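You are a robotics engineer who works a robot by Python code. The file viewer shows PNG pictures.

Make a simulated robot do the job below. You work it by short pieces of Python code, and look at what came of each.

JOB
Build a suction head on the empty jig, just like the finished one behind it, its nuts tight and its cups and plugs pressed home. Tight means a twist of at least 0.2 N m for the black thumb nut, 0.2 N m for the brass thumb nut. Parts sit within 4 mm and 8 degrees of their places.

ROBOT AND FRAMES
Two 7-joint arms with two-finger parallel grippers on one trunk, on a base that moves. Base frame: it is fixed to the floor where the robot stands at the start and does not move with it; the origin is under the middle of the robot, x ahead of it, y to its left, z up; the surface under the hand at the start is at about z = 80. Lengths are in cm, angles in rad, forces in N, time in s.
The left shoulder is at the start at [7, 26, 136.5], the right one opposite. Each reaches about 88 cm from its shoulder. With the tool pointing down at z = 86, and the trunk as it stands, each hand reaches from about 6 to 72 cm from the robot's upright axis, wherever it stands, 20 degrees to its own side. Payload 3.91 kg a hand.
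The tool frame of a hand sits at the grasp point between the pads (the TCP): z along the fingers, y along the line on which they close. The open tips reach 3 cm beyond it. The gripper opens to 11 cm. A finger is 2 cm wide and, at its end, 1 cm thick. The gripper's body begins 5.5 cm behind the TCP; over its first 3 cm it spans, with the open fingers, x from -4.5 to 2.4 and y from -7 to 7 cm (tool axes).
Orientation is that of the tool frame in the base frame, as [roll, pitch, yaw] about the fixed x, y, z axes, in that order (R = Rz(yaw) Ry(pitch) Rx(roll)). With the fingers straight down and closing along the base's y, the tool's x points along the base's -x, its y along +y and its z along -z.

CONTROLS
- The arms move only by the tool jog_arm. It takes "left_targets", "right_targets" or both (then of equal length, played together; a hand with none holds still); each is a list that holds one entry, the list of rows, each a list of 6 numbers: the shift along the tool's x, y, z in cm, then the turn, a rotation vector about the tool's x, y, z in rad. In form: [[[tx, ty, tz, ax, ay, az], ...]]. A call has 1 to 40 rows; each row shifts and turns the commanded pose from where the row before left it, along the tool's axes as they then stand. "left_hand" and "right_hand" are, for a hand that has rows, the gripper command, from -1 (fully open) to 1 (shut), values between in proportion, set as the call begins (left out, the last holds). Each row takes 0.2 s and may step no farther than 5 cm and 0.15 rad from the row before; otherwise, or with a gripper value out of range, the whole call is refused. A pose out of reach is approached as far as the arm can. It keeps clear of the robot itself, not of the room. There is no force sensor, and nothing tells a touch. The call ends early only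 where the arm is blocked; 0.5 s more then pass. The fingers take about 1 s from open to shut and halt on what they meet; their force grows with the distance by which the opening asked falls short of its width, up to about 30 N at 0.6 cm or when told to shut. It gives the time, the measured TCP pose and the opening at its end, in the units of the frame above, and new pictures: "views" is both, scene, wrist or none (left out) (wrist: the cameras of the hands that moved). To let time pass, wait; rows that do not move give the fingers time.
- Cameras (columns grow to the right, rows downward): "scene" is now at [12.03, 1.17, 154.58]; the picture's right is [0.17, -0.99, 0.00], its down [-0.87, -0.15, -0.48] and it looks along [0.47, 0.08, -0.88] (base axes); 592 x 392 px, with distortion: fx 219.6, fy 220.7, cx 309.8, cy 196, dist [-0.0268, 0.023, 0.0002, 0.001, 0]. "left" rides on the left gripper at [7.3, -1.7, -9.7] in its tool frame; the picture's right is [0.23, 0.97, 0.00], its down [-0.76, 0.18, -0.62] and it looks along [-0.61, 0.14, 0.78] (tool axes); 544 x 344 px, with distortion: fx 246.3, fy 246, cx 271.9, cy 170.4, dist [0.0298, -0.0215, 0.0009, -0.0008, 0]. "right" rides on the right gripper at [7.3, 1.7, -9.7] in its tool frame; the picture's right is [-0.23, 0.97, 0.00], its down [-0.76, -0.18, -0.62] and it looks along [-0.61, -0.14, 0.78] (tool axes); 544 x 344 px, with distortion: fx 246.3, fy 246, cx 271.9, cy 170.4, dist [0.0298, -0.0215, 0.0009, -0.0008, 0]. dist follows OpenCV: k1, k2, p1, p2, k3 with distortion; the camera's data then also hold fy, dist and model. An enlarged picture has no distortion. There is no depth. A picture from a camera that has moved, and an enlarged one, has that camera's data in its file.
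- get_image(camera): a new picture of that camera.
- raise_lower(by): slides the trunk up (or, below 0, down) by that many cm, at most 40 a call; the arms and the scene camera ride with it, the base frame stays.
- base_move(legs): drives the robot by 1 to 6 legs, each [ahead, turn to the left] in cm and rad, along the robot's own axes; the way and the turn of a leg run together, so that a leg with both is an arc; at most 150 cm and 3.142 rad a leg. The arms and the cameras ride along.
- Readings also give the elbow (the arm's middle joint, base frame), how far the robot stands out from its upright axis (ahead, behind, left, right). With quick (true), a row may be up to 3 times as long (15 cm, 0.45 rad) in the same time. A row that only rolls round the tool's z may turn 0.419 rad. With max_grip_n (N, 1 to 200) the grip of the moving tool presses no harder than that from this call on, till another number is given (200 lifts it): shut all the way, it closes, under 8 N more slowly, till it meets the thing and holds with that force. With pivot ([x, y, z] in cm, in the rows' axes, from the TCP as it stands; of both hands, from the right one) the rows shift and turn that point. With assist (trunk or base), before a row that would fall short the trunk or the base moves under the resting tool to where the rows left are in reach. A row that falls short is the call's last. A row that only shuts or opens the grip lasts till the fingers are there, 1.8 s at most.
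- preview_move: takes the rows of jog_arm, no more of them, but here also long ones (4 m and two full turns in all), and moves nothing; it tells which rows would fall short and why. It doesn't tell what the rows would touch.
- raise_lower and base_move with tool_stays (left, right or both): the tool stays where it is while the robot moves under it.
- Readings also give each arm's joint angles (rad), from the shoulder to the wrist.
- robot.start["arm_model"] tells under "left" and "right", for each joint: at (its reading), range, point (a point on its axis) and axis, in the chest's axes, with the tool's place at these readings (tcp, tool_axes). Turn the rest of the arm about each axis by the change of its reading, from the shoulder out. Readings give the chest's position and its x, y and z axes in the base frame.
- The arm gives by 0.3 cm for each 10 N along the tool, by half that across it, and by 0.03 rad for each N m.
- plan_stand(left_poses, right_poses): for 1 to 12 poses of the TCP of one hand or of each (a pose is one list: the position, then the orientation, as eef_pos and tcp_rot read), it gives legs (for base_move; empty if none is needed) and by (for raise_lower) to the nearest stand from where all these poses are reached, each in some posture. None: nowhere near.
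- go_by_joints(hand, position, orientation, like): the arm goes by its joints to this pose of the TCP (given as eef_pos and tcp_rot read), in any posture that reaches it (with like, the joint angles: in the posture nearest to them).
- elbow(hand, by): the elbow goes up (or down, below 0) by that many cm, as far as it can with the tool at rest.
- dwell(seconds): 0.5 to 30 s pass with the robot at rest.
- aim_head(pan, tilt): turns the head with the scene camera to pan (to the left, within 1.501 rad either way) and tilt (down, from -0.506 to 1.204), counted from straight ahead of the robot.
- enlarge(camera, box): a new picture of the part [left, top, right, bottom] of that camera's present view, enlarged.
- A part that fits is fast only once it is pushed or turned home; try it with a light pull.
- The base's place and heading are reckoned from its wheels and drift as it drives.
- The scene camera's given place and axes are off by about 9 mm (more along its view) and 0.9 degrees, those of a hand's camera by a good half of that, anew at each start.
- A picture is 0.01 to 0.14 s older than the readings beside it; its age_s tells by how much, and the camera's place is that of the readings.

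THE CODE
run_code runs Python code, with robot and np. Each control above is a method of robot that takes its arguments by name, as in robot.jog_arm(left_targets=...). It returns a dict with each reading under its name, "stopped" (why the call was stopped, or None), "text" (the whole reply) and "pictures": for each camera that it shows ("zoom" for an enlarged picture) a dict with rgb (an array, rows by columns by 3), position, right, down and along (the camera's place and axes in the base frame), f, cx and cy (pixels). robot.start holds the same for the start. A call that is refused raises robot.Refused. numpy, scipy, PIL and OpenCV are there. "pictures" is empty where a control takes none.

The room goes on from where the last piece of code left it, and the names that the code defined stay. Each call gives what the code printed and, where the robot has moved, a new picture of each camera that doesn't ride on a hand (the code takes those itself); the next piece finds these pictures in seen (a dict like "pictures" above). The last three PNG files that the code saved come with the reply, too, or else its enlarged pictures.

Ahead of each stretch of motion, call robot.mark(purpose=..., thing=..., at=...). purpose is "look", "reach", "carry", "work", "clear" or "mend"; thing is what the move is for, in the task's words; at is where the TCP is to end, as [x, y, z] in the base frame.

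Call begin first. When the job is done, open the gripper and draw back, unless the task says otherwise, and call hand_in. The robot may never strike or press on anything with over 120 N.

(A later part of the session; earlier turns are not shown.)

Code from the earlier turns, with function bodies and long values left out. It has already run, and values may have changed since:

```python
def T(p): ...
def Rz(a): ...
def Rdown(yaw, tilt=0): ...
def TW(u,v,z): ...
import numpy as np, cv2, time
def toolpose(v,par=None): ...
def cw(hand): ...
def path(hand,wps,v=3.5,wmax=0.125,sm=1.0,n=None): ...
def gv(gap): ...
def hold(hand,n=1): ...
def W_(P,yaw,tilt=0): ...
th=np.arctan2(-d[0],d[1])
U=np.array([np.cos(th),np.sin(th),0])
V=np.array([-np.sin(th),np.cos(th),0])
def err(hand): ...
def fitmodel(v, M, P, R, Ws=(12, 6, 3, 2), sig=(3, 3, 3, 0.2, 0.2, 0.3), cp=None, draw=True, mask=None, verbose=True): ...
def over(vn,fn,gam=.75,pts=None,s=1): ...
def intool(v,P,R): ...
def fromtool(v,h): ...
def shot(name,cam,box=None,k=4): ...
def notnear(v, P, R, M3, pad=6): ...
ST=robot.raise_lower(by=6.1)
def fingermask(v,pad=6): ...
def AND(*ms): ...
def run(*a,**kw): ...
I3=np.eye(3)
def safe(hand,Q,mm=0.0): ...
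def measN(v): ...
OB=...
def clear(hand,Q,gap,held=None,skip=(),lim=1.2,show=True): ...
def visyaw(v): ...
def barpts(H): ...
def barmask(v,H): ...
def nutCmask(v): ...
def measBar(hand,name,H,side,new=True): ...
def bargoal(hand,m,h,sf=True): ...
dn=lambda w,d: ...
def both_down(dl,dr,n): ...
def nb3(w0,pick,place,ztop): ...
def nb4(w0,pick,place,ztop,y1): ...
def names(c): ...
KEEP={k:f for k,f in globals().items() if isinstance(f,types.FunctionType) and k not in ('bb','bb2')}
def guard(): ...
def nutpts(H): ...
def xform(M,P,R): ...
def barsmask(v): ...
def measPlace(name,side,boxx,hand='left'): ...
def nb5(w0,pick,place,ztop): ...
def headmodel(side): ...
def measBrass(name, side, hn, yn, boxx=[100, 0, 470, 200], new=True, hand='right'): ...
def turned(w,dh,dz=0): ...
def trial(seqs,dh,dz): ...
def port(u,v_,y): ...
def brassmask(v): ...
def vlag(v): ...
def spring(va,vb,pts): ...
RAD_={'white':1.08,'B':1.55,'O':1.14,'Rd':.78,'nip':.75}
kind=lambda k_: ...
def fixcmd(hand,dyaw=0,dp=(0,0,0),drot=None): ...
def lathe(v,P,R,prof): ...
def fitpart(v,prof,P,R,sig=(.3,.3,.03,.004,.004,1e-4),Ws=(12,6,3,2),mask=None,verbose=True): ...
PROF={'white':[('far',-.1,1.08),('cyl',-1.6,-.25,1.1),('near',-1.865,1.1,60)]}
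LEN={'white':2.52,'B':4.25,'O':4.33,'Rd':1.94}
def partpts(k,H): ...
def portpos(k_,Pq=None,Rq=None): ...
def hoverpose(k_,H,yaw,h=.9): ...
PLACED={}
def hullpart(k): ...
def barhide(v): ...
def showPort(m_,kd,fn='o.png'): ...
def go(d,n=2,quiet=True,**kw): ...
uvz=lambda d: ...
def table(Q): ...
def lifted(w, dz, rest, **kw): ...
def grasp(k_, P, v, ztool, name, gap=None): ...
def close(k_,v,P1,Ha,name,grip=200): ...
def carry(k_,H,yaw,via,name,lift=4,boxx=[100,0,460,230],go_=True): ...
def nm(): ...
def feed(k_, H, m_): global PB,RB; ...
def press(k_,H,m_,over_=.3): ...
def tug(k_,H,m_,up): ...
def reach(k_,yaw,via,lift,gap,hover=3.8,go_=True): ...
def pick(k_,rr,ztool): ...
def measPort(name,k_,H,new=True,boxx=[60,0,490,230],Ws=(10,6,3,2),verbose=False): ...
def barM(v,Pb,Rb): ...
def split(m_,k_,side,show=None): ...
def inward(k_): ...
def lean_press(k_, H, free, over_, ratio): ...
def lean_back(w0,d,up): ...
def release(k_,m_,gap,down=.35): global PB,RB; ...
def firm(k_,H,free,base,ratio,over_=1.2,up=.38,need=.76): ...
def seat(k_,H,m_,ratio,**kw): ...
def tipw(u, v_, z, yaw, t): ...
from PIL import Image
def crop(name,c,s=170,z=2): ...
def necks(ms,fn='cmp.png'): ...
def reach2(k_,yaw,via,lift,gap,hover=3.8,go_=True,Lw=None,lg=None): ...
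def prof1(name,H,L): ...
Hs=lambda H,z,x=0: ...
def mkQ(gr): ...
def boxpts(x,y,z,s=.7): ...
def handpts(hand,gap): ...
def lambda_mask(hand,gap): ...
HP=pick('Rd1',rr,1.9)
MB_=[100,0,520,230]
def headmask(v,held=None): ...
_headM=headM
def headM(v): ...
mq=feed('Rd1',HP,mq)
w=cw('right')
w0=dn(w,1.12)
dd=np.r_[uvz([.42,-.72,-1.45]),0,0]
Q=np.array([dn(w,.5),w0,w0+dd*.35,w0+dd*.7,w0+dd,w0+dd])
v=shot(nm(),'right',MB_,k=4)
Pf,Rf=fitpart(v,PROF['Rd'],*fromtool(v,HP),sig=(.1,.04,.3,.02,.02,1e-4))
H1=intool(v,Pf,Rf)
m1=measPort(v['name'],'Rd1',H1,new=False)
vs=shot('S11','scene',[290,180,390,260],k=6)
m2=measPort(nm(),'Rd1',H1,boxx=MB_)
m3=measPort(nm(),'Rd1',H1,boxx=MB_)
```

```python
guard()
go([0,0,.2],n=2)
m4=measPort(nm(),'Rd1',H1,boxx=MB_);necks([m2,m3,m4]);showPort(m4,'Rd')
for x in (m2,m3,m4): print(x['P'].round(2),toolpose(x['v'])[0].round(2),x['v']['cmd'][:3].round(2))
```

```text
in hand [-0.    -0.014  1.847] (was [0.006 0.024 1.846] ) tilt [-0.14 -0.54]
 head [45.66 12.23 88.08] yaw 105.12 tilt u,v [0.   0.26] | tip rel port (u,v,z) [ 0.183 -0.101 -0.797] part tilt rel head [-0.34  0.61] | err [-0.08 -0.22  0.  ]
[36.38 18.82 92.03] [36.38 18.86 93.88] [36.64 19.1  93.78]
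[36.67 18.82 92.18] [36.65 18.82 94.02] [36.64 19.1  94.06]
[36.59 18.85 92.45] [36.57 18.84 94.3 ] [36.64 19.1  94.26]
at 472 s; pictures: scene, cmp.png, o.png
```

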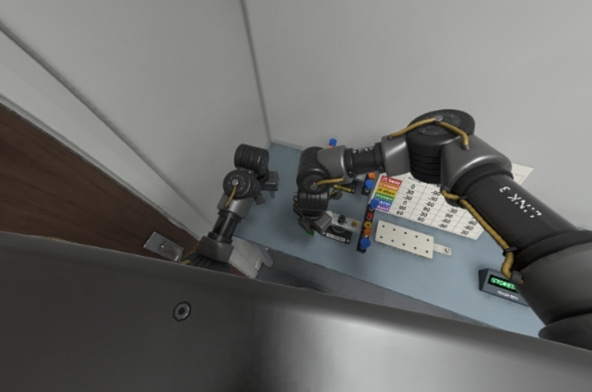

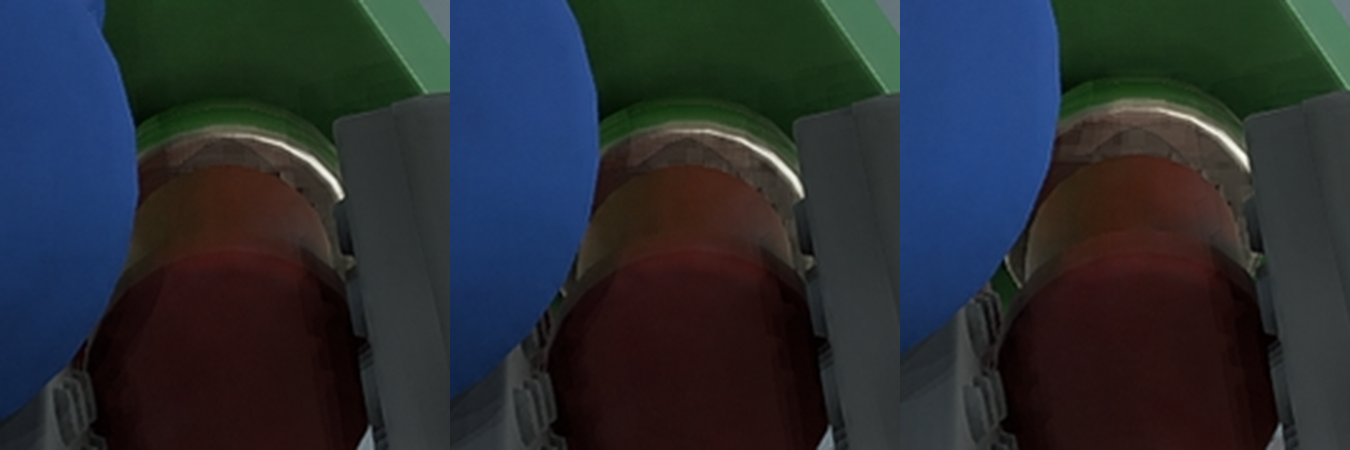

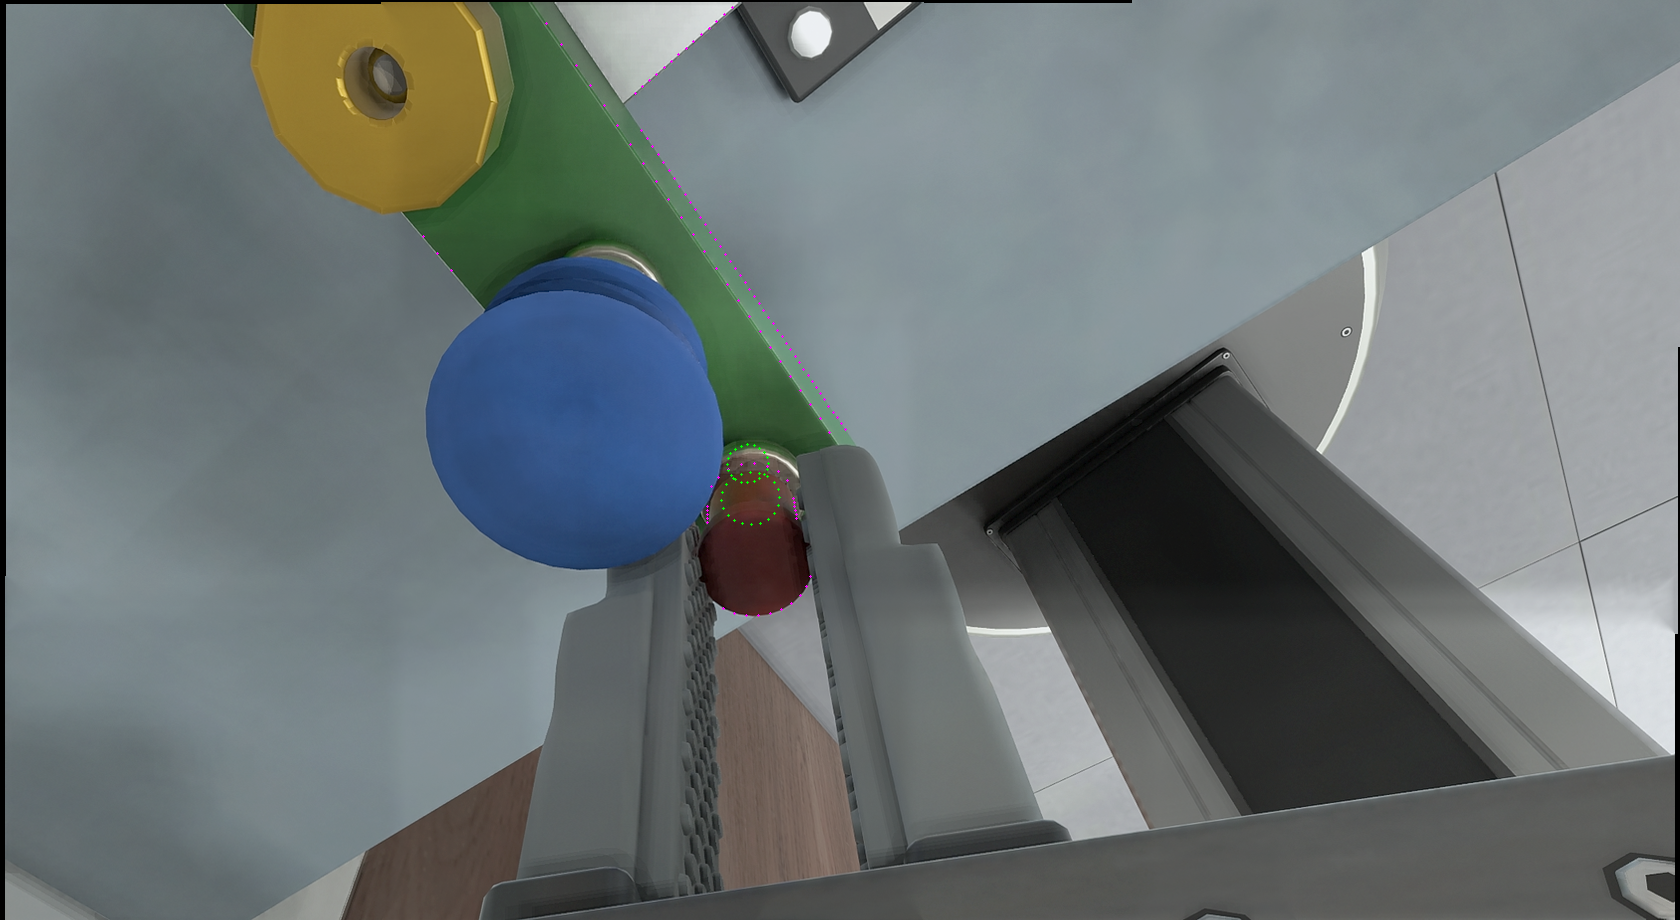

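```python
guard()
PB,RB=np.array([45.70,12.25,88.08]),Rz(np.radians(105.2))
OB['pRd1']=('c',*T(portpos('Rd1'))[:2],.78,92.09)
for k_ in ('B1','B2','B3','B4','O1','O2','Rd2'):
    p=portpos(k_);OB['p'+k_]=('c',*T(p)[:2],RAD_[kind(k_)],p[2]+LEN[kind(k_)])
wl=cw('left');pR=T(portpos('Rd1'));pO=T(portpos('O1'));print(pR,pO)
for yw,t in ((10,.05),(15,.08),(20,.08),(20,.12),(25,.1),(10,.12),(0,.1),(30,.15)):
    gl=tipw(pR[0],pR[1],93.0,yw,t)
    Q=path('left',[W_(TW(-5,19,97),th+np.radians((15+yw)/2),(.06+t)/2),gl+[0,0,1.0,0,0],gl]);Q=np.vstack([Q,dn(gl,1.3),dn(gl,2.6)]);print(yw,t,end=' ');safe('left',Q)
```

```text
[-7.1372  8.8017 90.148 ] [ 3.6627  8.7644 90.148 ]
10 0.05   model: wall,body,j6,j5,j4,j7 [ 0.05  0.01 -0.02  1.35  0.44  2.21] end q [ 0.1  -0.04 -0.66  1.79 -0.02 -1.86  0.71] elbow [-34.  24. 105.]
preview {'left': 10} left hand would fall short: row 5, 6, 7 (row 5: the arm would meet the other arm; short by 3.2 cm and 0.017 rad; the last pose is in reach with the trunk moved by -40.0 cm; with assist the robot looks for a place from which the rows are in reach)
15 0.08   model: wall,body,j6,j5,j4,j7 [ 0.05  0.04 -0.    1.34  0.43  2.09] end q [ 0.11 -0.02 -0.71  1.8  -0.   -1.84  0.83] elbow [-34.  25. 105.]
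preview {'left': 10} left hand would fall short: row 5, 6, 7 (row 5: the arm would meet the other arm; short by 3.2 cm and 0.0 rad; the last pose is in reach with the trunk moved by -40.0 cm; with assist the robot looks for a place from which the rows are in reach)
20 0.08   model: wall,body,j6,j5,j4,j7 [ 0.05  0.05 -0.    1.34  0.43  2.01] end q [ 0.12 -0.01 -0.73  1.8   0.02 -1.85  0.91] elbow [-34.  25. 105.]
preview {'left': 10} left hand would fall short: row 5, 6, 7 (row 5: the arm would meet the other arm; short by 3.2 cm and 0.017 rad; the last pose is in reach with the trunk moved by -40.0 cm; with assist the robot looks for a place from which the rows are in reach)
20 0.12   model: wall,body,j6,j5,j4,j7 [0.05 0.07 0.02 1.34 0.42 1.95] end q [ 0.13  0.02 -0.77  1.81  0.01 -1.82  0.97] elbow [-34.  26. 105.]
preview {'left': 10} left hand would fall short: row 5, 6, 7 (row 5: the arm would meet the other arm; short by 3.4 cm and 0.017 rad; the last pose is in reach with the trunk moved by -40.0 cm; with assist the robot looks for a place from which the rows are in reach)
25 0.1   model: wall,body,j6,j5,j4,j7 [0.05 0.07 0.   1.33 0.43 1.9 ] end q [ 0.13  0.01 -0.77  1.8   0.04 -1.84  1.03] elbow [-34.  26. 106.]
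preview {'left': 10} left hand would fall short: row 5, 6, 7 (row 5: the arm would meet the other arm; short by 3.2 cm and 0.035 rad; the last pose is in reach with the trunk moved by -40.0 cm; with assist the robot looks for a place from which the rows are in reach)
10 0.12   model: wall,body,j6,j5,j4,j7 [0.05 0.05 0.02 1.35 0.42 2.12] end q [ 0.1   0.01 -0.73  1.82 -0.04 -1.81  0.8 ] elbow [-35.  26. 105.]
preview {'left': 10} left hand would fall short: row 5, 6, 7 (row 5: the arm would meet the other arm; short by 3.2 cm and 0.017 rad; the last pose is in reach with the trunk moved by -40.0 cm; with assist the robot looks for a place from which the rows are in reach)
0 0.1   model: wall,body,j6,j5,j4,j7 [0.05 0.02 0.02 1.31 0.42 2.32] end q [ 0.08 -0.02 -0.67  1.82 -0.07 -1.81  0.6 ] elbow [-35.  25. 105.]
preview {'left': 10} left hand would fall short: row 5, 6, 7 (row 5: the arm would meet the other arm; short by 2.9 cm and 0.035 rad; the last pose is in reach with the trunk moved by -40.0 cm; with assist the robot looks for a place from which the rows are in reach)
30 0.15   model: wall,body,j6,j5,j4,j7 [0.04 0.08 0.02 1.32 0.42 1.73] end q [ 0.16  0.05 -0.85  1.81  0.04 -1.83  1.19] elbow [-33.  27. 106.]
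preview {'left': 10} left hand would fall short: row 5, 6, 7 (row 5: the arm would meet the other arm; short by 3.4 cm and 0.052 rad; the last pose is in reach with the trunk moved by -40.0 cm; with assist the robot looks for a place from which the rows are in reach)
at 472 s; pictures: scene
```

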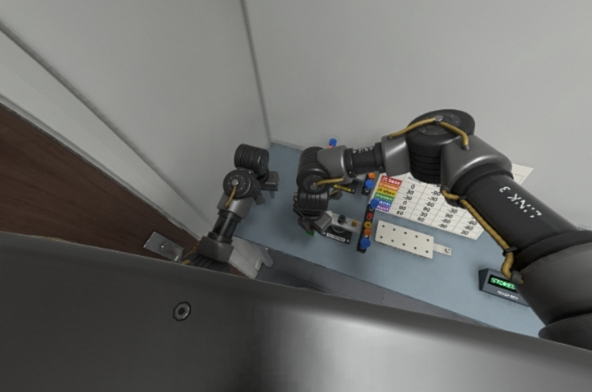

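```python
guard()
robot.mark(purpose='clear',thing='red plug',at=list(cw('right')[:3]+[0,0,4.3]))
go(uvz([0,-.1,-.36]),n=2);run(right=hold('right'),rg=gv(2.4),quiet=True);PLACED['Rd1']=1
wr=cw('right');pB=T(portpos('B3'));gr=tipw(pB[0],pB[1],95.25,150,0)
Q1=np.array([wr+[0,0,.7,0,0],wr+[0,0,2.4,0,0],wr+np.r_[uvz([0,-.3,4.2]),0,0]])
print(clear('right',Q1,2.4,lim=1.2));run(right=Q1,quiet=True)
Q=path('right',[W_(TW(-5.5,6,99.1),th+np.radians(155),0),gr+[0,0,.7,0,0],gr]);table(Q);c=clear('right',Q,.4,lim=1.2)
if c>.35 and safe('right',Q):
    robot.mark(purpose='reach',thing='suction head (steady it at the opposite corner)',at=list(gr[:3]-[0,0,.8]))
    print(run(right=Q,rg=gv(.3)))
    vR=shot(nm(),'right',[170,50,390,230],k=5);cupR=portpos('B3')+[0,0,4.3]
    P,R=fitpart(vR,PROF['B'],cupR,I3,sig=(.3,.3,.2,.01,.01,1e-4));print(P,cupR,intool(vR,P,R)[0]);over(vR['name'],'o.png')
    for yw,t in ((15,.08),(20,.08),(20,.12),(25,.1),(30,.15)):
        gl=tipw(pR[0],pR[1],93.0,yw,t)
        Q=path('left',[W_(TW(-5,19,97),th+np.radians((15+yw)/2),(.06+t)/2),gl+[0,0,1.0,0,0],gl]);Q=np.vstack([Q,dn(gl,1.3),dn(gl,2.6)]);print(yw,t,end=' ');safe('left',Q)
```

```text
near: [('green', 1.03, 'row 0', 'hand'), ('pB1', 0.48, 'row 2', 'hand'), ('pRd1', 0.26, 'row 0', 'hand')]
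0.26
[[ -6.7   8.2  98.2 155.9]
 [ -5.3   5.9  98.9 155. ]
 [ -3.2   3.3  99.1 154.1]
 [ -1.    0.8  99.  153.2]
 [  1.2  -1.8  99.  152.4]
 [  3.4  -4.3  99.  151.5]
 [  5.5  -6.9  99.  150.7]
 [  7.1  -8.6  98.5 150.1]
 [  7.2  -8.8  98.2 150. ]]
  near: [('pB1', 0.88, 'row 0', 'hand'), ('pB3', 0.8, 'row 8', 'hand')]
  model: wall,body,j6,j5,j4,j7 [1.   0.24 1.72 0.17 0.66 2.17] end q [ 1.43  0.32 -2.02  1.6  -1.08 -0.15  0.36] elbow [  4. -29. 136.]
preview {'right': 9} every row is in reach
right P [54.72  5.61 98.31] T [ 6.97 -8.82 98.31] err [-0.22 -0.09  0.06] [ 0.002 -0.003  0.003] gap 0.25 q [1.435, 0.332, -2.023, 1.625, -1.077, -0.157, 0.379] elbowT [  4. -29. 136.]
t 476.5 chest [3.18, 0.43, 142.55] stopped: None
True
fit R178 P [54.978  5.676 94.42 ] rpy [0.03 0.15 0.  ] sd [0.03  0.016 0.089 0.006 0.005 0.   ] 29:-0.2/0.2 12:0.4/0.4 17:0.3/0.3 8:-2.5/2.5
[54.9784  5.6761 94.4195] [54.9416  5.6957 94.448 ] [ 0.2209 -0.163   3.8982]
15 0.08   model: wall,body,j6,j5,j4,j7 [ 0.05  0.04 -0.    1.34  0.43  2.09] end q [ 0.11 -0.02 -0.71  1.8  -0.   -1.84  0.83] elbow [-34.  25. 105.]
preview {'left': 10} every row is in reach
20 0.08   model: wall,body,j6,j5,j4,j7 [ 0.05  0.05 -0.    1.34  0.43  2.01] end q [ 0.12 -0.01 -0.73  1.8   0.02 -1.85  0.91] elbow [-34.  25. 105.]
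preview {'left': 10} every row is in reach
20 0.12   model: wall,body,j6,j5,j4,j7 [0.05 0.07 0.02 1.34 0.42 1.95] end q [ 0.13  0.02 -0.77  1.81  0.01 -1.82  0.97] elbow [-34.  26. 105.]
preview {'left': 10} every row is in reach
25 0.1   model: wall,body,j6,j5,j4,j7 [0.05 0.07 0.   1.33 0.43 1.9 ] end q [ 0.13  0.01 -0.77  1.8   0.04 -1.84  1.03] elbow [-34.  26. 106.]
preview {'left': 10} every row is in reach
30 0.15   model: wall,body,j6,j5,j4,j7 [0.04 0.08 0.02 1.32 0.42 1.73] end q [ 0.16  0.05 -0.85  1.81  0.04 -1.83  1.19] elbow [-33.  27. 106.]
preview {'left': 10} every row is in reach
at 477 s; pictures: scene, o.png
```

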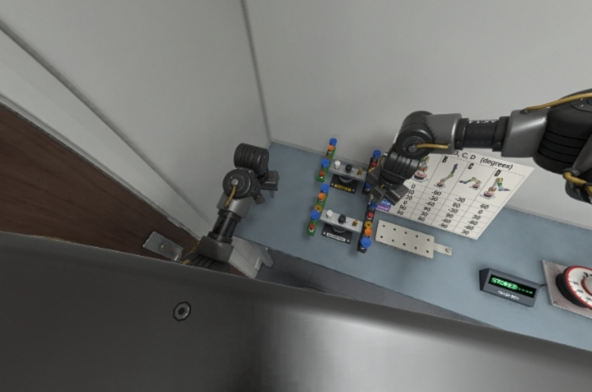

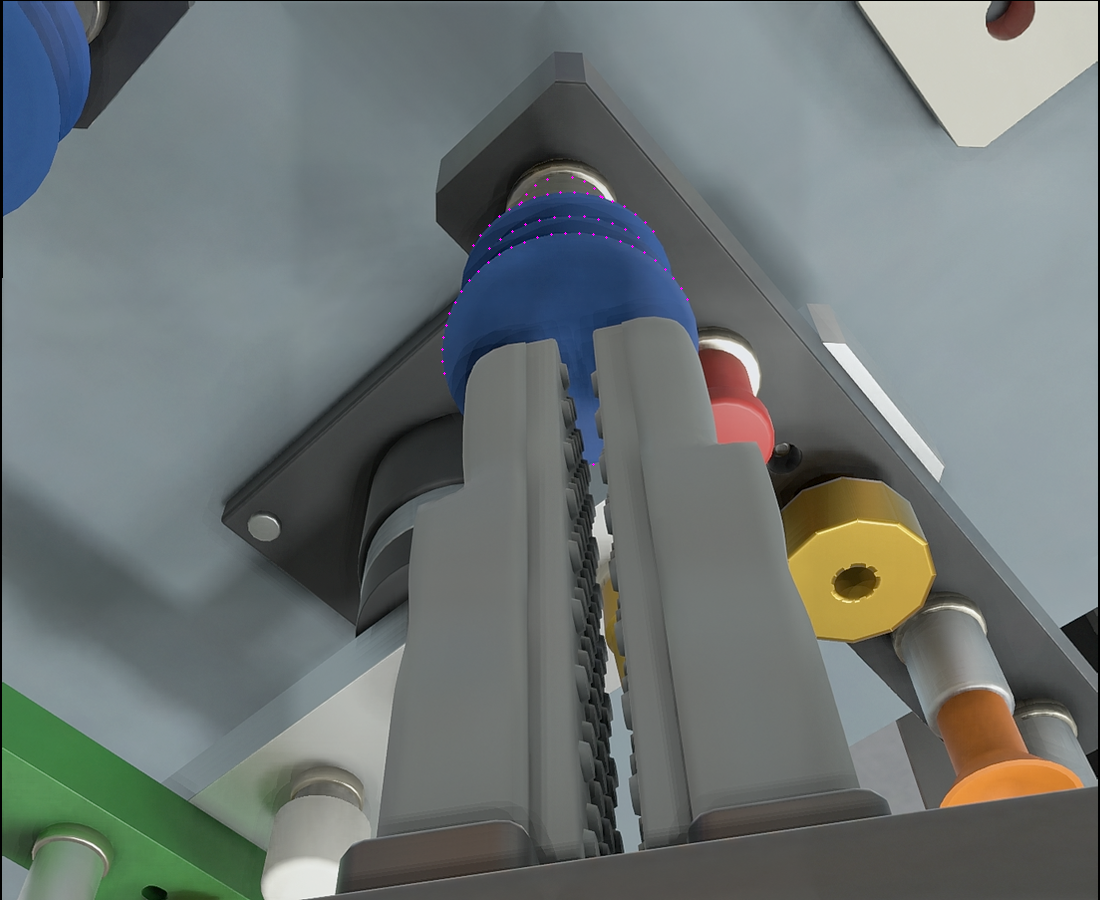

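```python
guard()
yw,t=16,.07
Rt=Rdown(th+np.radians(yw),t);plug=portpos('Rd1')+[0,0,1.94]
gl=W_(plug+[0,0,1.0]-Rt@[.35,0,3.0],th+np.radians(yw),t)
Q=path('left',[W_(TW(-5.5,19,97),th+np.radians(15.5),.065),gl+np.r_[uvz([-.5,1.5,1.0]),0,0],gl]);table(Q)
c=clear('left',Q,.4,lim=1.5);print(clear('left',np.vstack([Q,dn(gl,1.0)]),.4,lim=1.2))
if c>.4 and safe('left',np.vstack([Q,dn(gl,1.3),dn(gl,2.7)])):
    robot.mark(purpose='reach',thing='red plug (press home)',at=list(gl[:3]-[0,0,1]))
    print(run(left=Q,lg=gv(.3)))
    vL=shot('L6','left',[170,40,390,220],k=5)
    P,R=fitpart(vL,PROF['Rd'],plug,I3,sig=(.3,.3,.05,.005,.005,1e-4));print(P,plug,intool(vL,P,R)[0]);over('L6','o.png')
```

```text
[[-1.2 27.5 94.2 15. ]
 [-2.5 24.9 95.  15.2]
 [-4.  21.9 96.  15.3]
 [-5.4 18.8 96.9 15.5]
 [-6.3 15.4 97.  15.7]
 [-7.1 12.  97.1 15.9]
 [-7.1  9.3 96.4 16. ]
 [-7.   8.8 96.1 16. ]]
  near: [('pB1', 0.58, 'row 7', 'hand'), ('pRd1', 0.95, 'row 7', 'hand')]
  near: [('pB1', 0.58, 'row 7', 'hand'), ('pRd1', 0.0, 'row 8', 'hand')]
0.0
  model: wall,body,j6,j5,j4,j7 [ 0.05  0.03 -0.01  1.34  0.42  2.09] end q [ 0.11 -0.03 -0.69  1.79  0.   -1.85  0.83] elbow [-34.  25. 105.]
preview {'left': 10} every row is in reach
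at 477 s; pictures: scene
```

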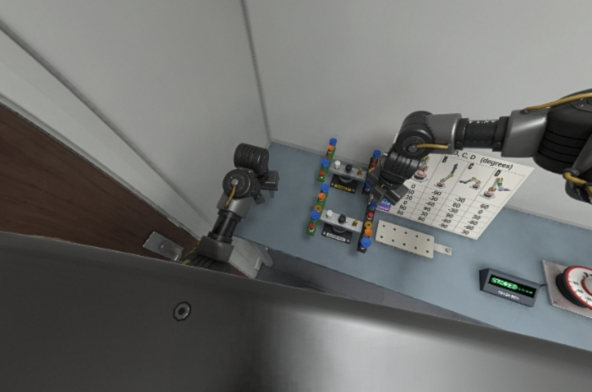

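```python
guard()
yw,t=16,.095
Rt=Rdown(th+np.radians(yw),t)
gl=W_(plug+[0,0,1.0]-Rt@[.38,0,3.0],th+np.radians(yw),t)
Q=path('left',[W_(TW(-5.5,19,96.8),th+np.radians(15.5),.1),gl+np.r_[uvz([-.5,1.5,.9]),0,0],gl])
c=clear('left',Q,.4,lim=1.5)
if c>.4 and safe('left',np.vstack([Q,dn(gl,1.3),dn(gl,2.7)]),-.01):
    robot.mark(purpose='reach',thing='red plug (press home)',at=list(gl[:3]-[0,0,1]))
    print(run(left=Q,lg=gv(.3)))
    vL=shot('L6','left',[170,40,390,220],k=5)
    P,R=fitpart(vL,PROF['Rd'],plug,I3,sig=(.3,.3,.05,.005,.005,1e-4));print(P,plug,intool(vL,P,R)[0]);over('L6','o.png')
```

```text
near: [('pB1', 0.56, 'row 7', 'hand'), ('pRd1', 0.94, 'row 7', 'hand')]
  model: wall,body,j6,j5,j4,j7 [0.05 0.05 0.01 1.34 0.41 2.06] end q [ 0.12 -0.01 -0.72  1.8  -0.   -1.83  0.86] elbow [-34.  25. 105.]
preview {'left': 10} every row is in reach
left P [36.73 19.04 96.46] T [-6.81  8.9  96.46] err [0.21 0.14 0.35] [-0.     0.003  0.006] gap 0.43 q [0.136, -0.026, -0.71, 1.876, -0.005, -1.936, 0.853] elbowT [-33.  25. 105.]
t 478.6 chest [3.19, 0.42, 142.55] stopped: None
True
fit L6 P [36.45  18.734 92.086] rpy [-0.01 -0.    0.  ] sd [0.024 0.023 0.048 0.005 0.005 0.   ] 9:0.1/1.1 7:0.0/1.6 6:-1.5/2.3 6:-0.1/0.4
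[36.45   18.734  92.0864] [36.4446 18.8544 92.088 ] [ 0.7218 -0.2126  4.2894]
at 479 s; pictures: scene, o.png
```

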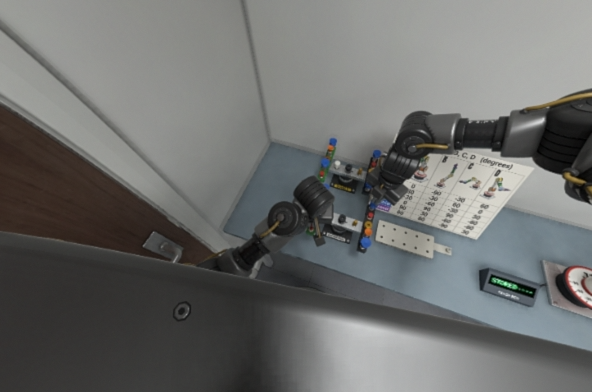

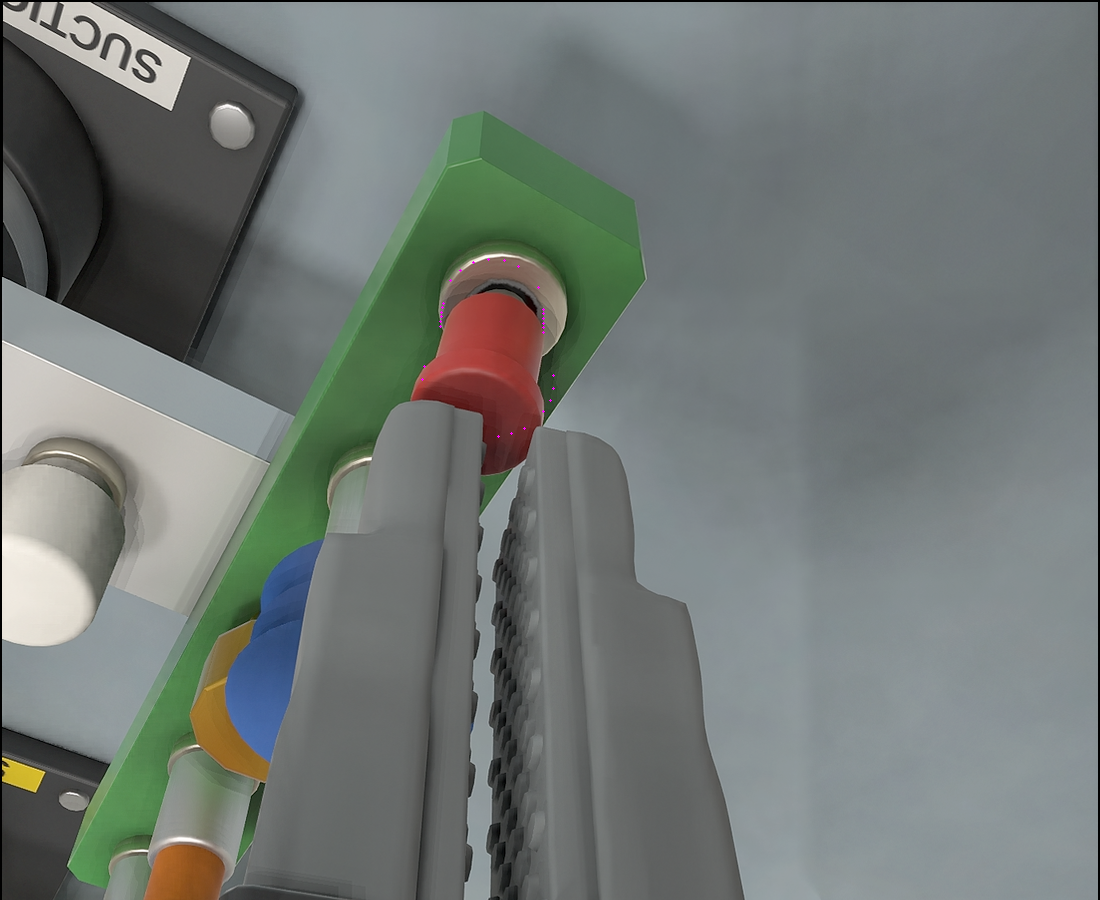

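```python
guard()
best=[]
for dz in (.5,.7,.9,1.1):
    P,R=fitpart(vL,PROF['Rd']+[('near',-.08,.78,60)],plug+[0,0,dz],I3,sig=(.3,.3,.3,.08,.08,1e-4),Ws=(20,12,6,3,2));print((T(P)-T(plug)).round(2),'tip',(T(P+R@[0,0,-3.0])-T(portpos('Rd1'))).round(2))
over('L6','o.png')
vs=shot('S12','scene',[295,190,365,250],k=6);Image.fromarray(vs['rgb']).resize((1120,960),Image.LANCZOS).save('s.png')
vr=shot(nm(),'right',[0,150,200,344],k=4);Image.fromarray(vr['rgb']).save('r.png')
```

```text
fit L6 P [36.591 18.712 92.659] rpy [4.71 1.17 0.05] sd [0.065 0.057 0.155 0.01  0.011 0.   ] 4:-3.0/3.0 8:-0.0/0.3 6:0.1/0.1 6:0.1/0.9 10:-0.1/0.3
[ 0.1  -0.18  0.57] tip [ 0.11  0.08 -0.48]
fit L6 P [36.505 18.645 92.861] rpy [4.86 0.97 0.04] sd [0.059 0.052 0.135 0.012 0.011 0.   ] 4:-0.6/0.6 8:-0.1/0.2 6:0.1/0.1 5:1.3/1.4 10:-0.6/0.8
[ 0.   -0.22  0.77] tip [ 0.02  0.04 -0.28]
fit L6 P [36.61  18.764 92.981] rpy [-1.06  6.91 -0.06] sd [0.063 0.055 0.141 0.012 0.014 0.   ] 2:1.5/1.5 8:-0.0/0.4 6:-0.1/0.6 5:2.5/2.5 9:0.1/1.2
[ 0.14 -0.13  0.89] tip [-0.23 -0.09 -0.14]
fit L6 P [36.569 18.728 93.074] rpy [-0.85  6.56 -0.05] sd [0.078 0.069 0.182 0.013 0.014 0.   ] 2:2.0/2.0 8:-0.0/0.3 6:0.3/0.6 5:2.8/2.9 10:0.3/0.9
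[ 0.09 -0.15  0.99] tip [-0.26 -0.11 -0.05]
at 479 s; pictures: o.png, s.png, r.png
```

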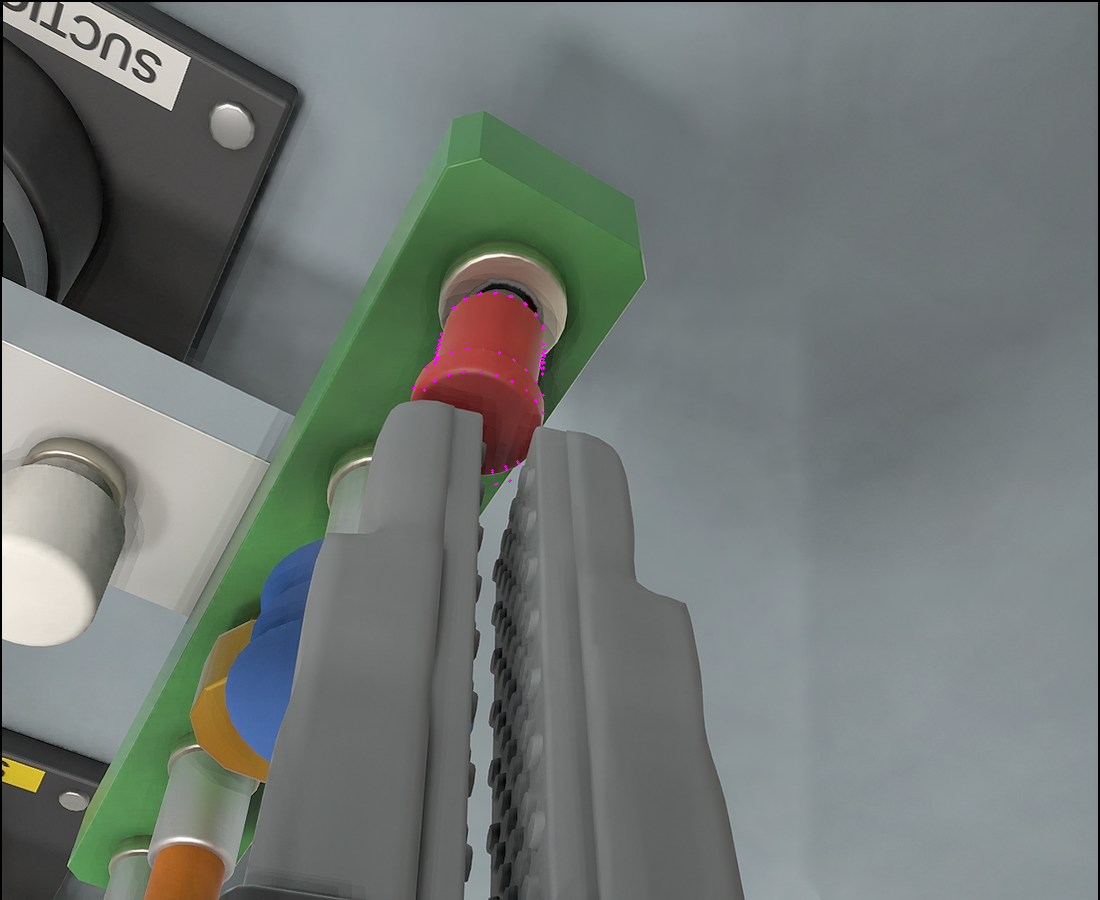

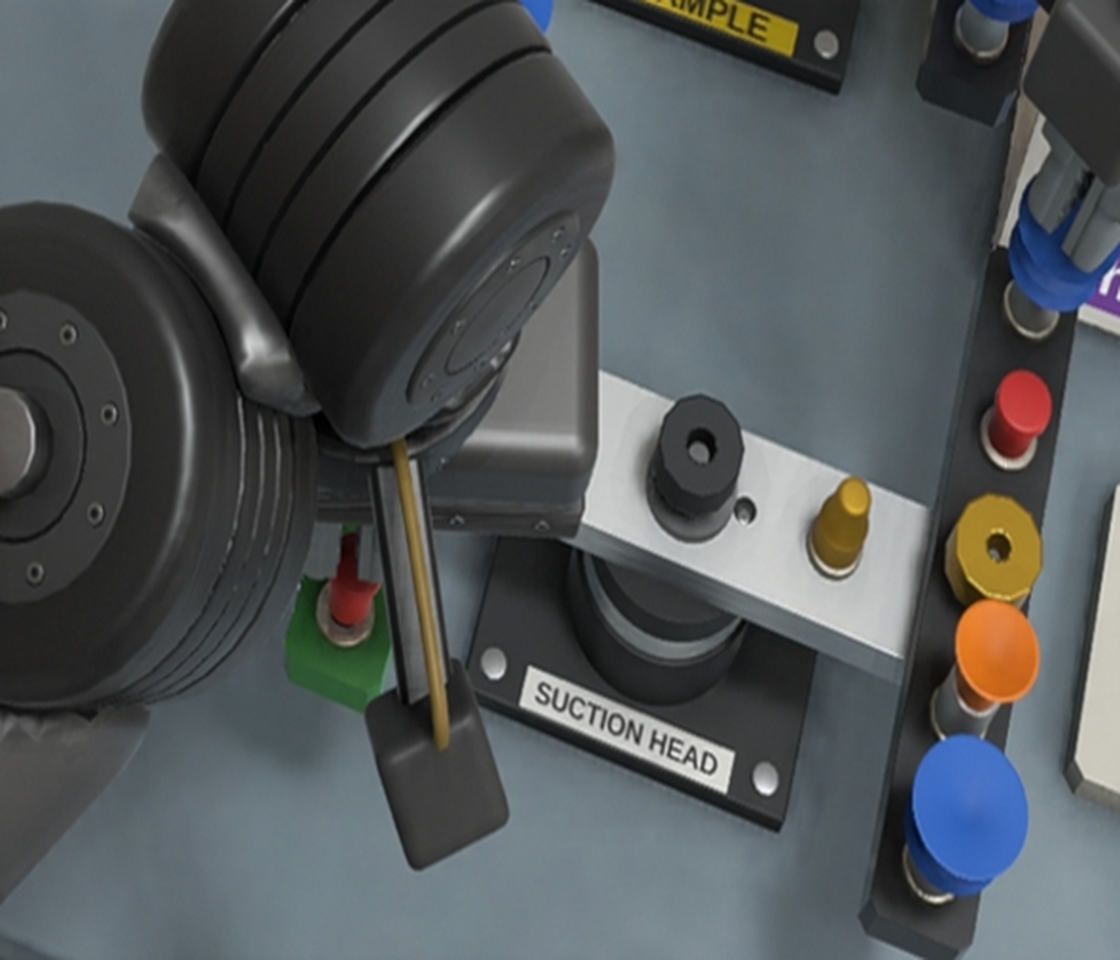

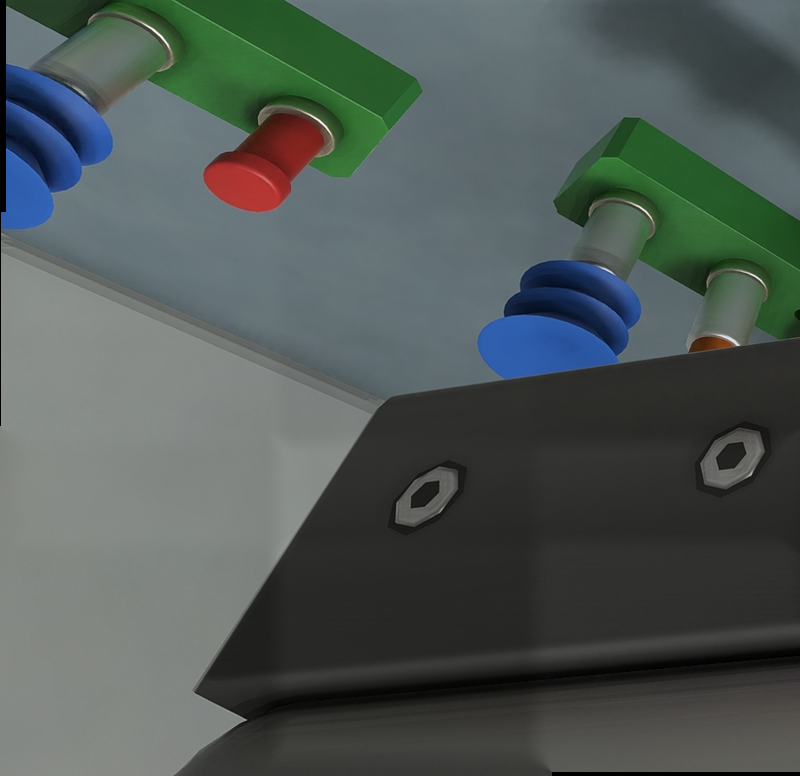

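```python
guard()
M=[e for e in _headM(vL) if ('a' in e and e['a'][0]>7 and e['a'][2]>1) or ('a' in e and abs(e['a'][2])<.01 and abs(e['a'][0])<1)]+[dict(c=[8.8,7.2,2.068],r=.45,side=45),dict(c=[8.8,7.2,2.0],r=.88,side=75)]
mk_=AND(fingermask(vL),notnear(vL,plug+uvz([0,-.2,.77]),I3,hullpart('Rd'),4))
Pq,Rq=fitmodel(vL,M,PB,RB,Ws=(16,10,5,3),sig=(.3,.3,.04,.003,.003,.008),mask=mk_);over('L6','o.png')
S=portpos('Rd1',Pq,Rq);print(T(S),T(portpos('Rd1')))
best=None
P,R=fitpart(vL,PROF['Rd']+[('near',-.08,.78,60)],S+uvz([0,-.2,1.94+.72]),I3,sig=(.3,.3,.1,.08,.08,1e-4),Ws=(20,12,6,3,2))
print('top rel port',(T(P)-T(S)).round(2),'tip',(T(P+R@[0,0,-3.0])-T(S)).round(2),'top in tool',intool(vL,P,R)[0],'seated top in tool',intool(vL,S+[0,0,1.94],I3)[0])
print(err('left'),err('right'))
```

```text
fit L6 P [45.781 12.334 88.067] rpy [  0.04   0.01 105.17] sd [0.021 0.013 0.03  0.003 0.003 0.001] 33:0.0/0.3 25:0.4/1.3 0:0.0/0.0 0:0.0/0.0 9:0.2/0.2 60:0.0/0.3 0:0.0/0.0 15:-1.1/1.1 0:0.0/0.0 13:2.4/2.4
[-7.031   8.8649 90.1381] [-7.1372  8.8017 90.148 ]
fit L6 P [36.703 18.809 92.823] rpy [-0.83  7.9  -0.06] sd [0.042 0.038 0.092 0.012 0.015 0.   ] 3:-1.6/1.6 8:-0.4/0.5 6:0.0/0.3 6:1.6/1.6 10:0.4/1.0
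top rel port [ 0.13 -0.18  2.68] tip [-0.28 -0.11 -0.29] top in tool [ 0.4007 -0.2806  3.5797] seated top in tool [ 0.545  -0.0765  4.3143]
[0.2054 0.1368 0.3495] [-0.2316 -0.0457  0.04  ]
at 479 s; pictures: o.png
```

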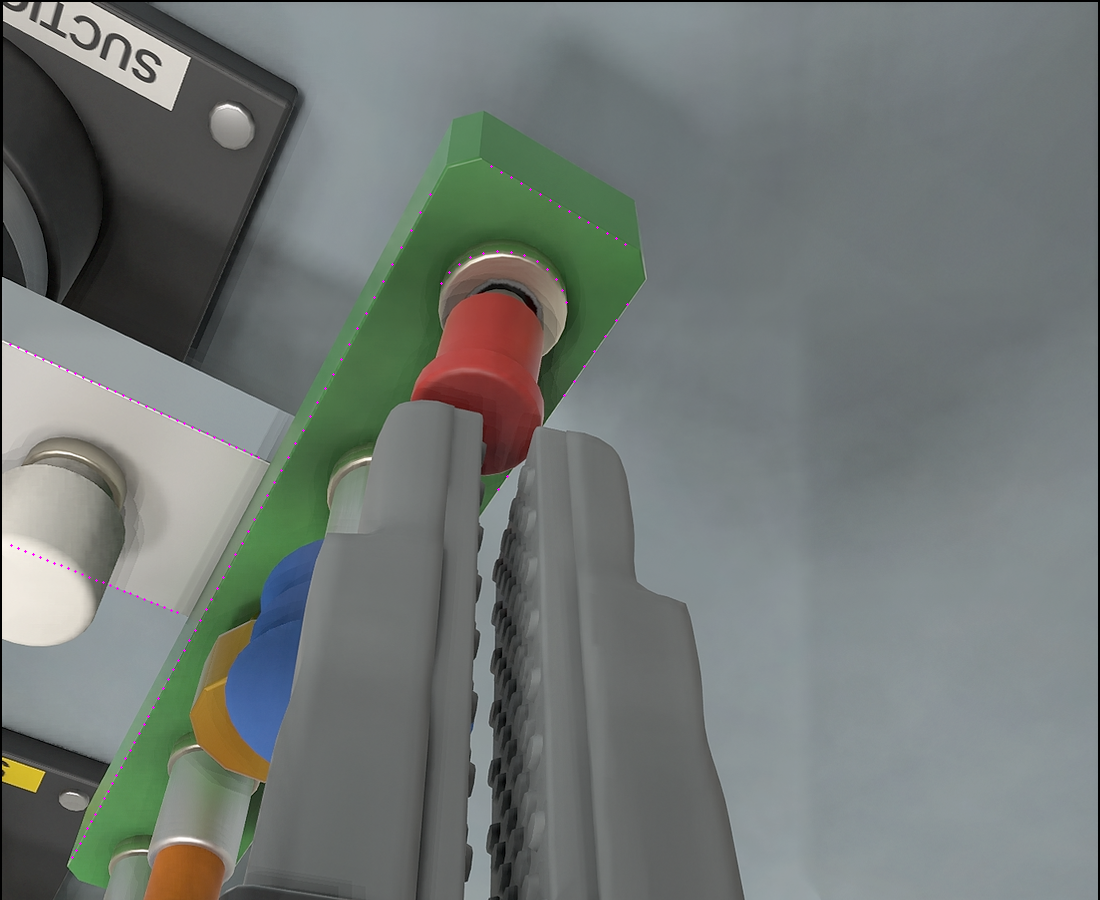

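```python
guard()
wl=cw('left');wr=cw('right');Rr=toolpose(vR)[1];sr=np.r_[Rr@[.15,-.12,0],0,0]
robot.mark(purpose='work',thing='red plug (press home)',at=list(wl[:3]-[0,0,1.3]))
QL=np.array([wl+np.r_[uvz(d),0,0] for d in ([.05,-.18,-.35],[0,-.1,-.8],[-.03,-.03,-1.22])])
QR=np.array([dn(wr+sr*f_,d) for f_,d in ((.6,.3),(1,.6),(1,.83))])
print(run(left=QL,right=QR,quiet=True),err('left'),err('right'))
vL=shot('L7','left',[170,40,390,220],k=5)
P,R=fitpart(vL,PROF['Rd'],S+[0,0,1.97],I3,sig=(.2,.2,.1,.03,.03,1e-4));print((T(P)-T(S)).round(2),intool(vL,P,R)[0]);over('L7','o.png')
```

```text
True [-0.0837 -0.0863  0.6795] [-0.1868 -0.1744  0.1995]
fit L7 P [36.606 19.062 92.138] rpy [ 0.31 -0.11 -0.  ] sd [0.054 0.056 0.092 0.028 0.027 0.   ] 2:-0.5/3.0 8:0.1/0.3 4:-0.8/0.8 6:-0.4/0.4
[0.1  0.09 2.  ] [0.1006 0.1538 3.4571]
at 480 s; pictures: scene, o.png
```

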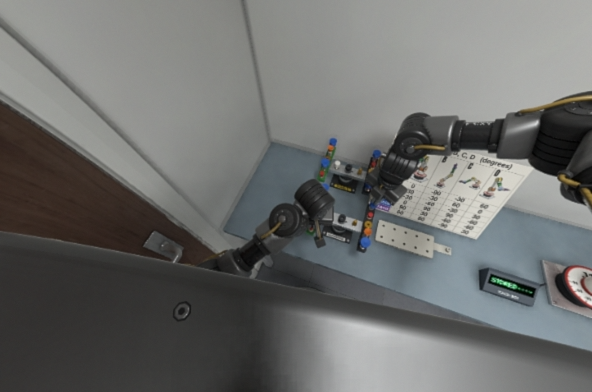

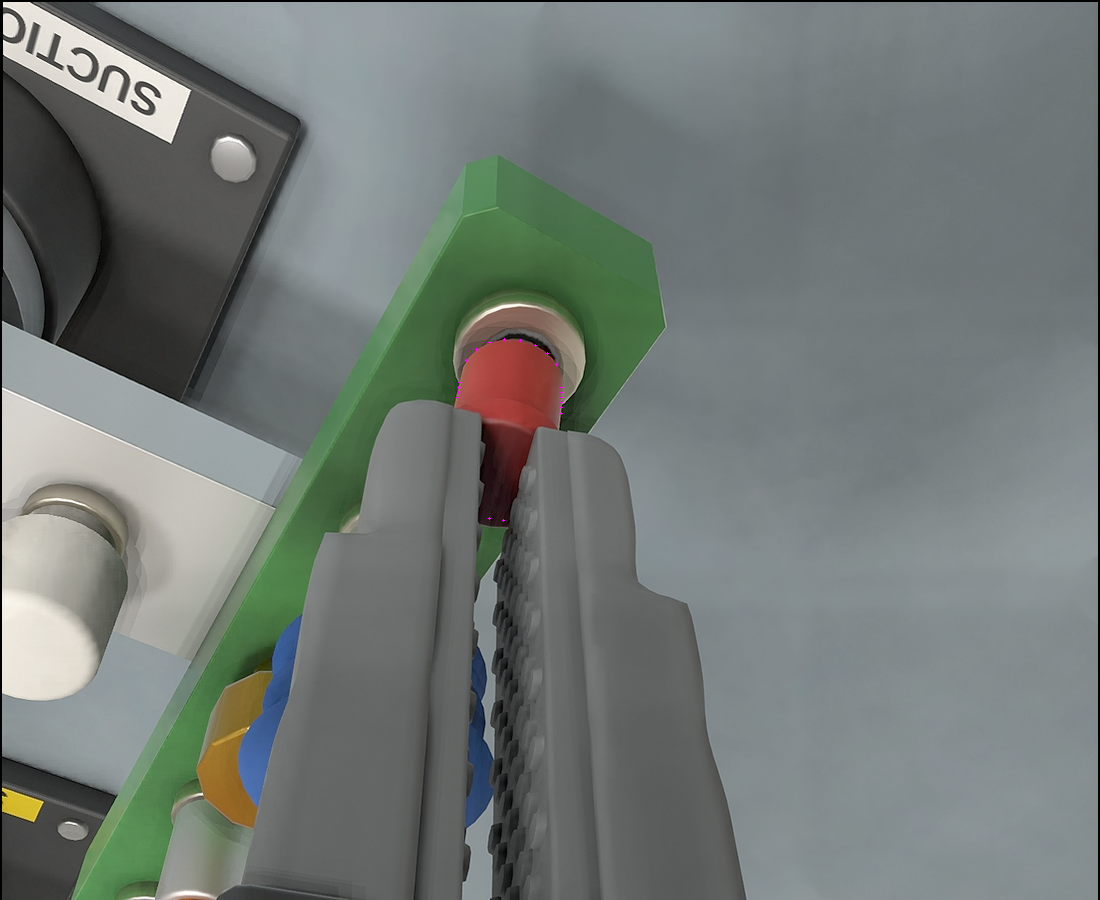

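```python
guard()
vz=shot('L8','left',[235,85,315,155],k=6)
Image.fromarray(vz['rgb']).resize((960,840),Image.LANCZOS).save('l.png')
M=[e for e in _headM(vL) if ('a' in e and e['a'][0]>7 and e['a'][2]>1) or ('a' in e and abs(e['a'][2])<.01 and abs(e['a'][0])<1)]+[dict(c=[8.8,7.2,2.068],r=.45,side=40)]
mk_=AND(fingermask(vL),notnear(vL,S+[0,0,2.4],I3,hullpart('Rd'),4),notnear(vL,portpos('B1')+[0,0,4.3],I3,hullpart('B'),8),notnear(vL,portpos('white')+[0,0,2.52],I3,hullpart('white'),8))
Pq,Rq=fitmodel(vL,M,Pq,Rq,Ws=(16,10,5,3),sig=(.15,.15,.04,.015,.015,.008),mask=mk_)
S2=portpos('Rd1',Pq,Rq);print(T(S2),T(S));Pt,Rt=toolpose(vL)
for tu,tv in ((0,0),(4,-3),(6,0),(0,-5),(-3,-3),(3,3)):
    n=uvz([np.radians(tu),np.radians(tv),1]);n/=np.linalg.norm(n);ex=np.cross([0,1,0],n);ex/=np.linalg.norm(ex);R0=np.c_[ex,np.cross(n,ex),n]
    P0=S2+n*(1.94+.6)
    P,R=fitpart(vL,PROF['Rd']+[('near',-.08,.78,30)],P0,R0,sig=(.15,.15,.1,.05,.05,1e-4),Ws=(14,8,4,2));print('   top',(T(P)-T(S2)).round(2),'tip',(T(P+R@[0,0,-3.0])-T(S2)).round(2),'tilt',np.degrees([R[:,2]@U,R[:,2]@V]).round(1),'in tool',intool(vL,P,R)[0].round(2))
over('L7','o.png')
vs=shot('S13','scene',[302,214,332,238],k=6);Image.fromarray(vs['rgb']).resize((900,720),Image.LANCZOS).save('s.png')
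```

```text
fit L7 P [45.836 12.18  88.068] rpy [ -0.3   -0.02 105.01] sd [0.046 0.016 0.038 0.008 0.006 0.002] 31:-0.2/0.2 9:-0.5/0.5 0:0.0/0.0 0:0.0/0.0 5:2.9/2.9 55:-0.0/0.1 0:0.0/0.0 15:1.4/2.7 3:-0.1/0.4
[-7.0058  8.7212 90.1009] [-7.031   8.8649 90.1381]
fit L7 P [36.49  18.864 92.612] rpy [1.17 2.7  0.03] sd [0.053 0.058 0.09  0.029 0.024 0.   ] 1:2.6/2.6 8:-0.1/0.3 4:0.4/0.4 5:1.0/1.3 3:0.2/0.6
   top [-0.08  0.08  2.51] tip [-0.21  0.17 -0.48] tilt [ 2.3 -1.8] in tool [0.26 0.05 2.97]
fit L7 P [36.631 18.838 92.61 ] rpy [2.07 7.99 0.03] sd [0.047 0.067 0.088 0.035 0.019 0.   ] 1:2.0/2.0 8:-0.2/0.3 5:0.9/1.3 4:0.1/0.4 2:0.5/0.5
   top [0.04 0.01 2.51] tip [-0.33  0.23 -0.46] tilt [ 7.1 -4.1] in tool [ 0.15 -0.05  2.98]
fit L7 P [36.63  18.911 92.57 ] rpy [-0.08  7.57  0.17] sd [0.049 0.064 0.088 0.035 0.021 0.   ] 1:2.2/2.2 8:-0.2/0.6 4:0.4/0.4 4:0.6/0.7 2:-0.2/0.5
   top [0.06 0.09 2.47] tip [-0.32  0.19 -0.5 ] tilt [ 7.3 -1.9] in tool [0.12 0.01 3.02]
fit L7 P [36.508 18.756 92.614] rpy [5.1  3.4  0.01] sd [0.041 0.052 0.08  0.023 0.017 0.   ] 1:0.3/0.3 8:-0.1/0.2 5:0.8/0.8 5:0.2/0.7 3:0.2/0.2
   top [-0.1  -0.03  2.51] tip [-0.2   0.27 -0.47] tilt [ 1.9 -5.8] in tool [ 0.3  -0.05  2.96]
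fit L7 P [36.434 18.777 92.639] rpy [ 4.06  0.73 -0.  ] sd [0.065 0.068 0.085 0.035 0.036 0.   ] 1:-0.5/0.5 8:-0.4/0.4 4:1.1/1.1 6:0.6/0.6 3:4.3/4.3
   top [-0.16  0.01  2.54] tip [-0.14  0.22 -0.45] tilt [-0.4 -4.1] in tool [0.35 0.   2.93]
fit L7 P [36.536 18.973 92.587] rpy [-3.11  4.    0.03] sd [0.061 0.055 0.089 0.025 0.032 0.   ] 1:1.1/1.1 8:-0.1/0.1 3:1.9/1.9 6:0.3/0.7 3:2.6/2.6
   top [-0.01  0.17  2.49] tip [-0.26  0.07 -0.5 ] tilt [4.7 1.9] in tool [0.16 0.12 3.  ]
at 480 s; pictures: l.png, o.png, s.png
```

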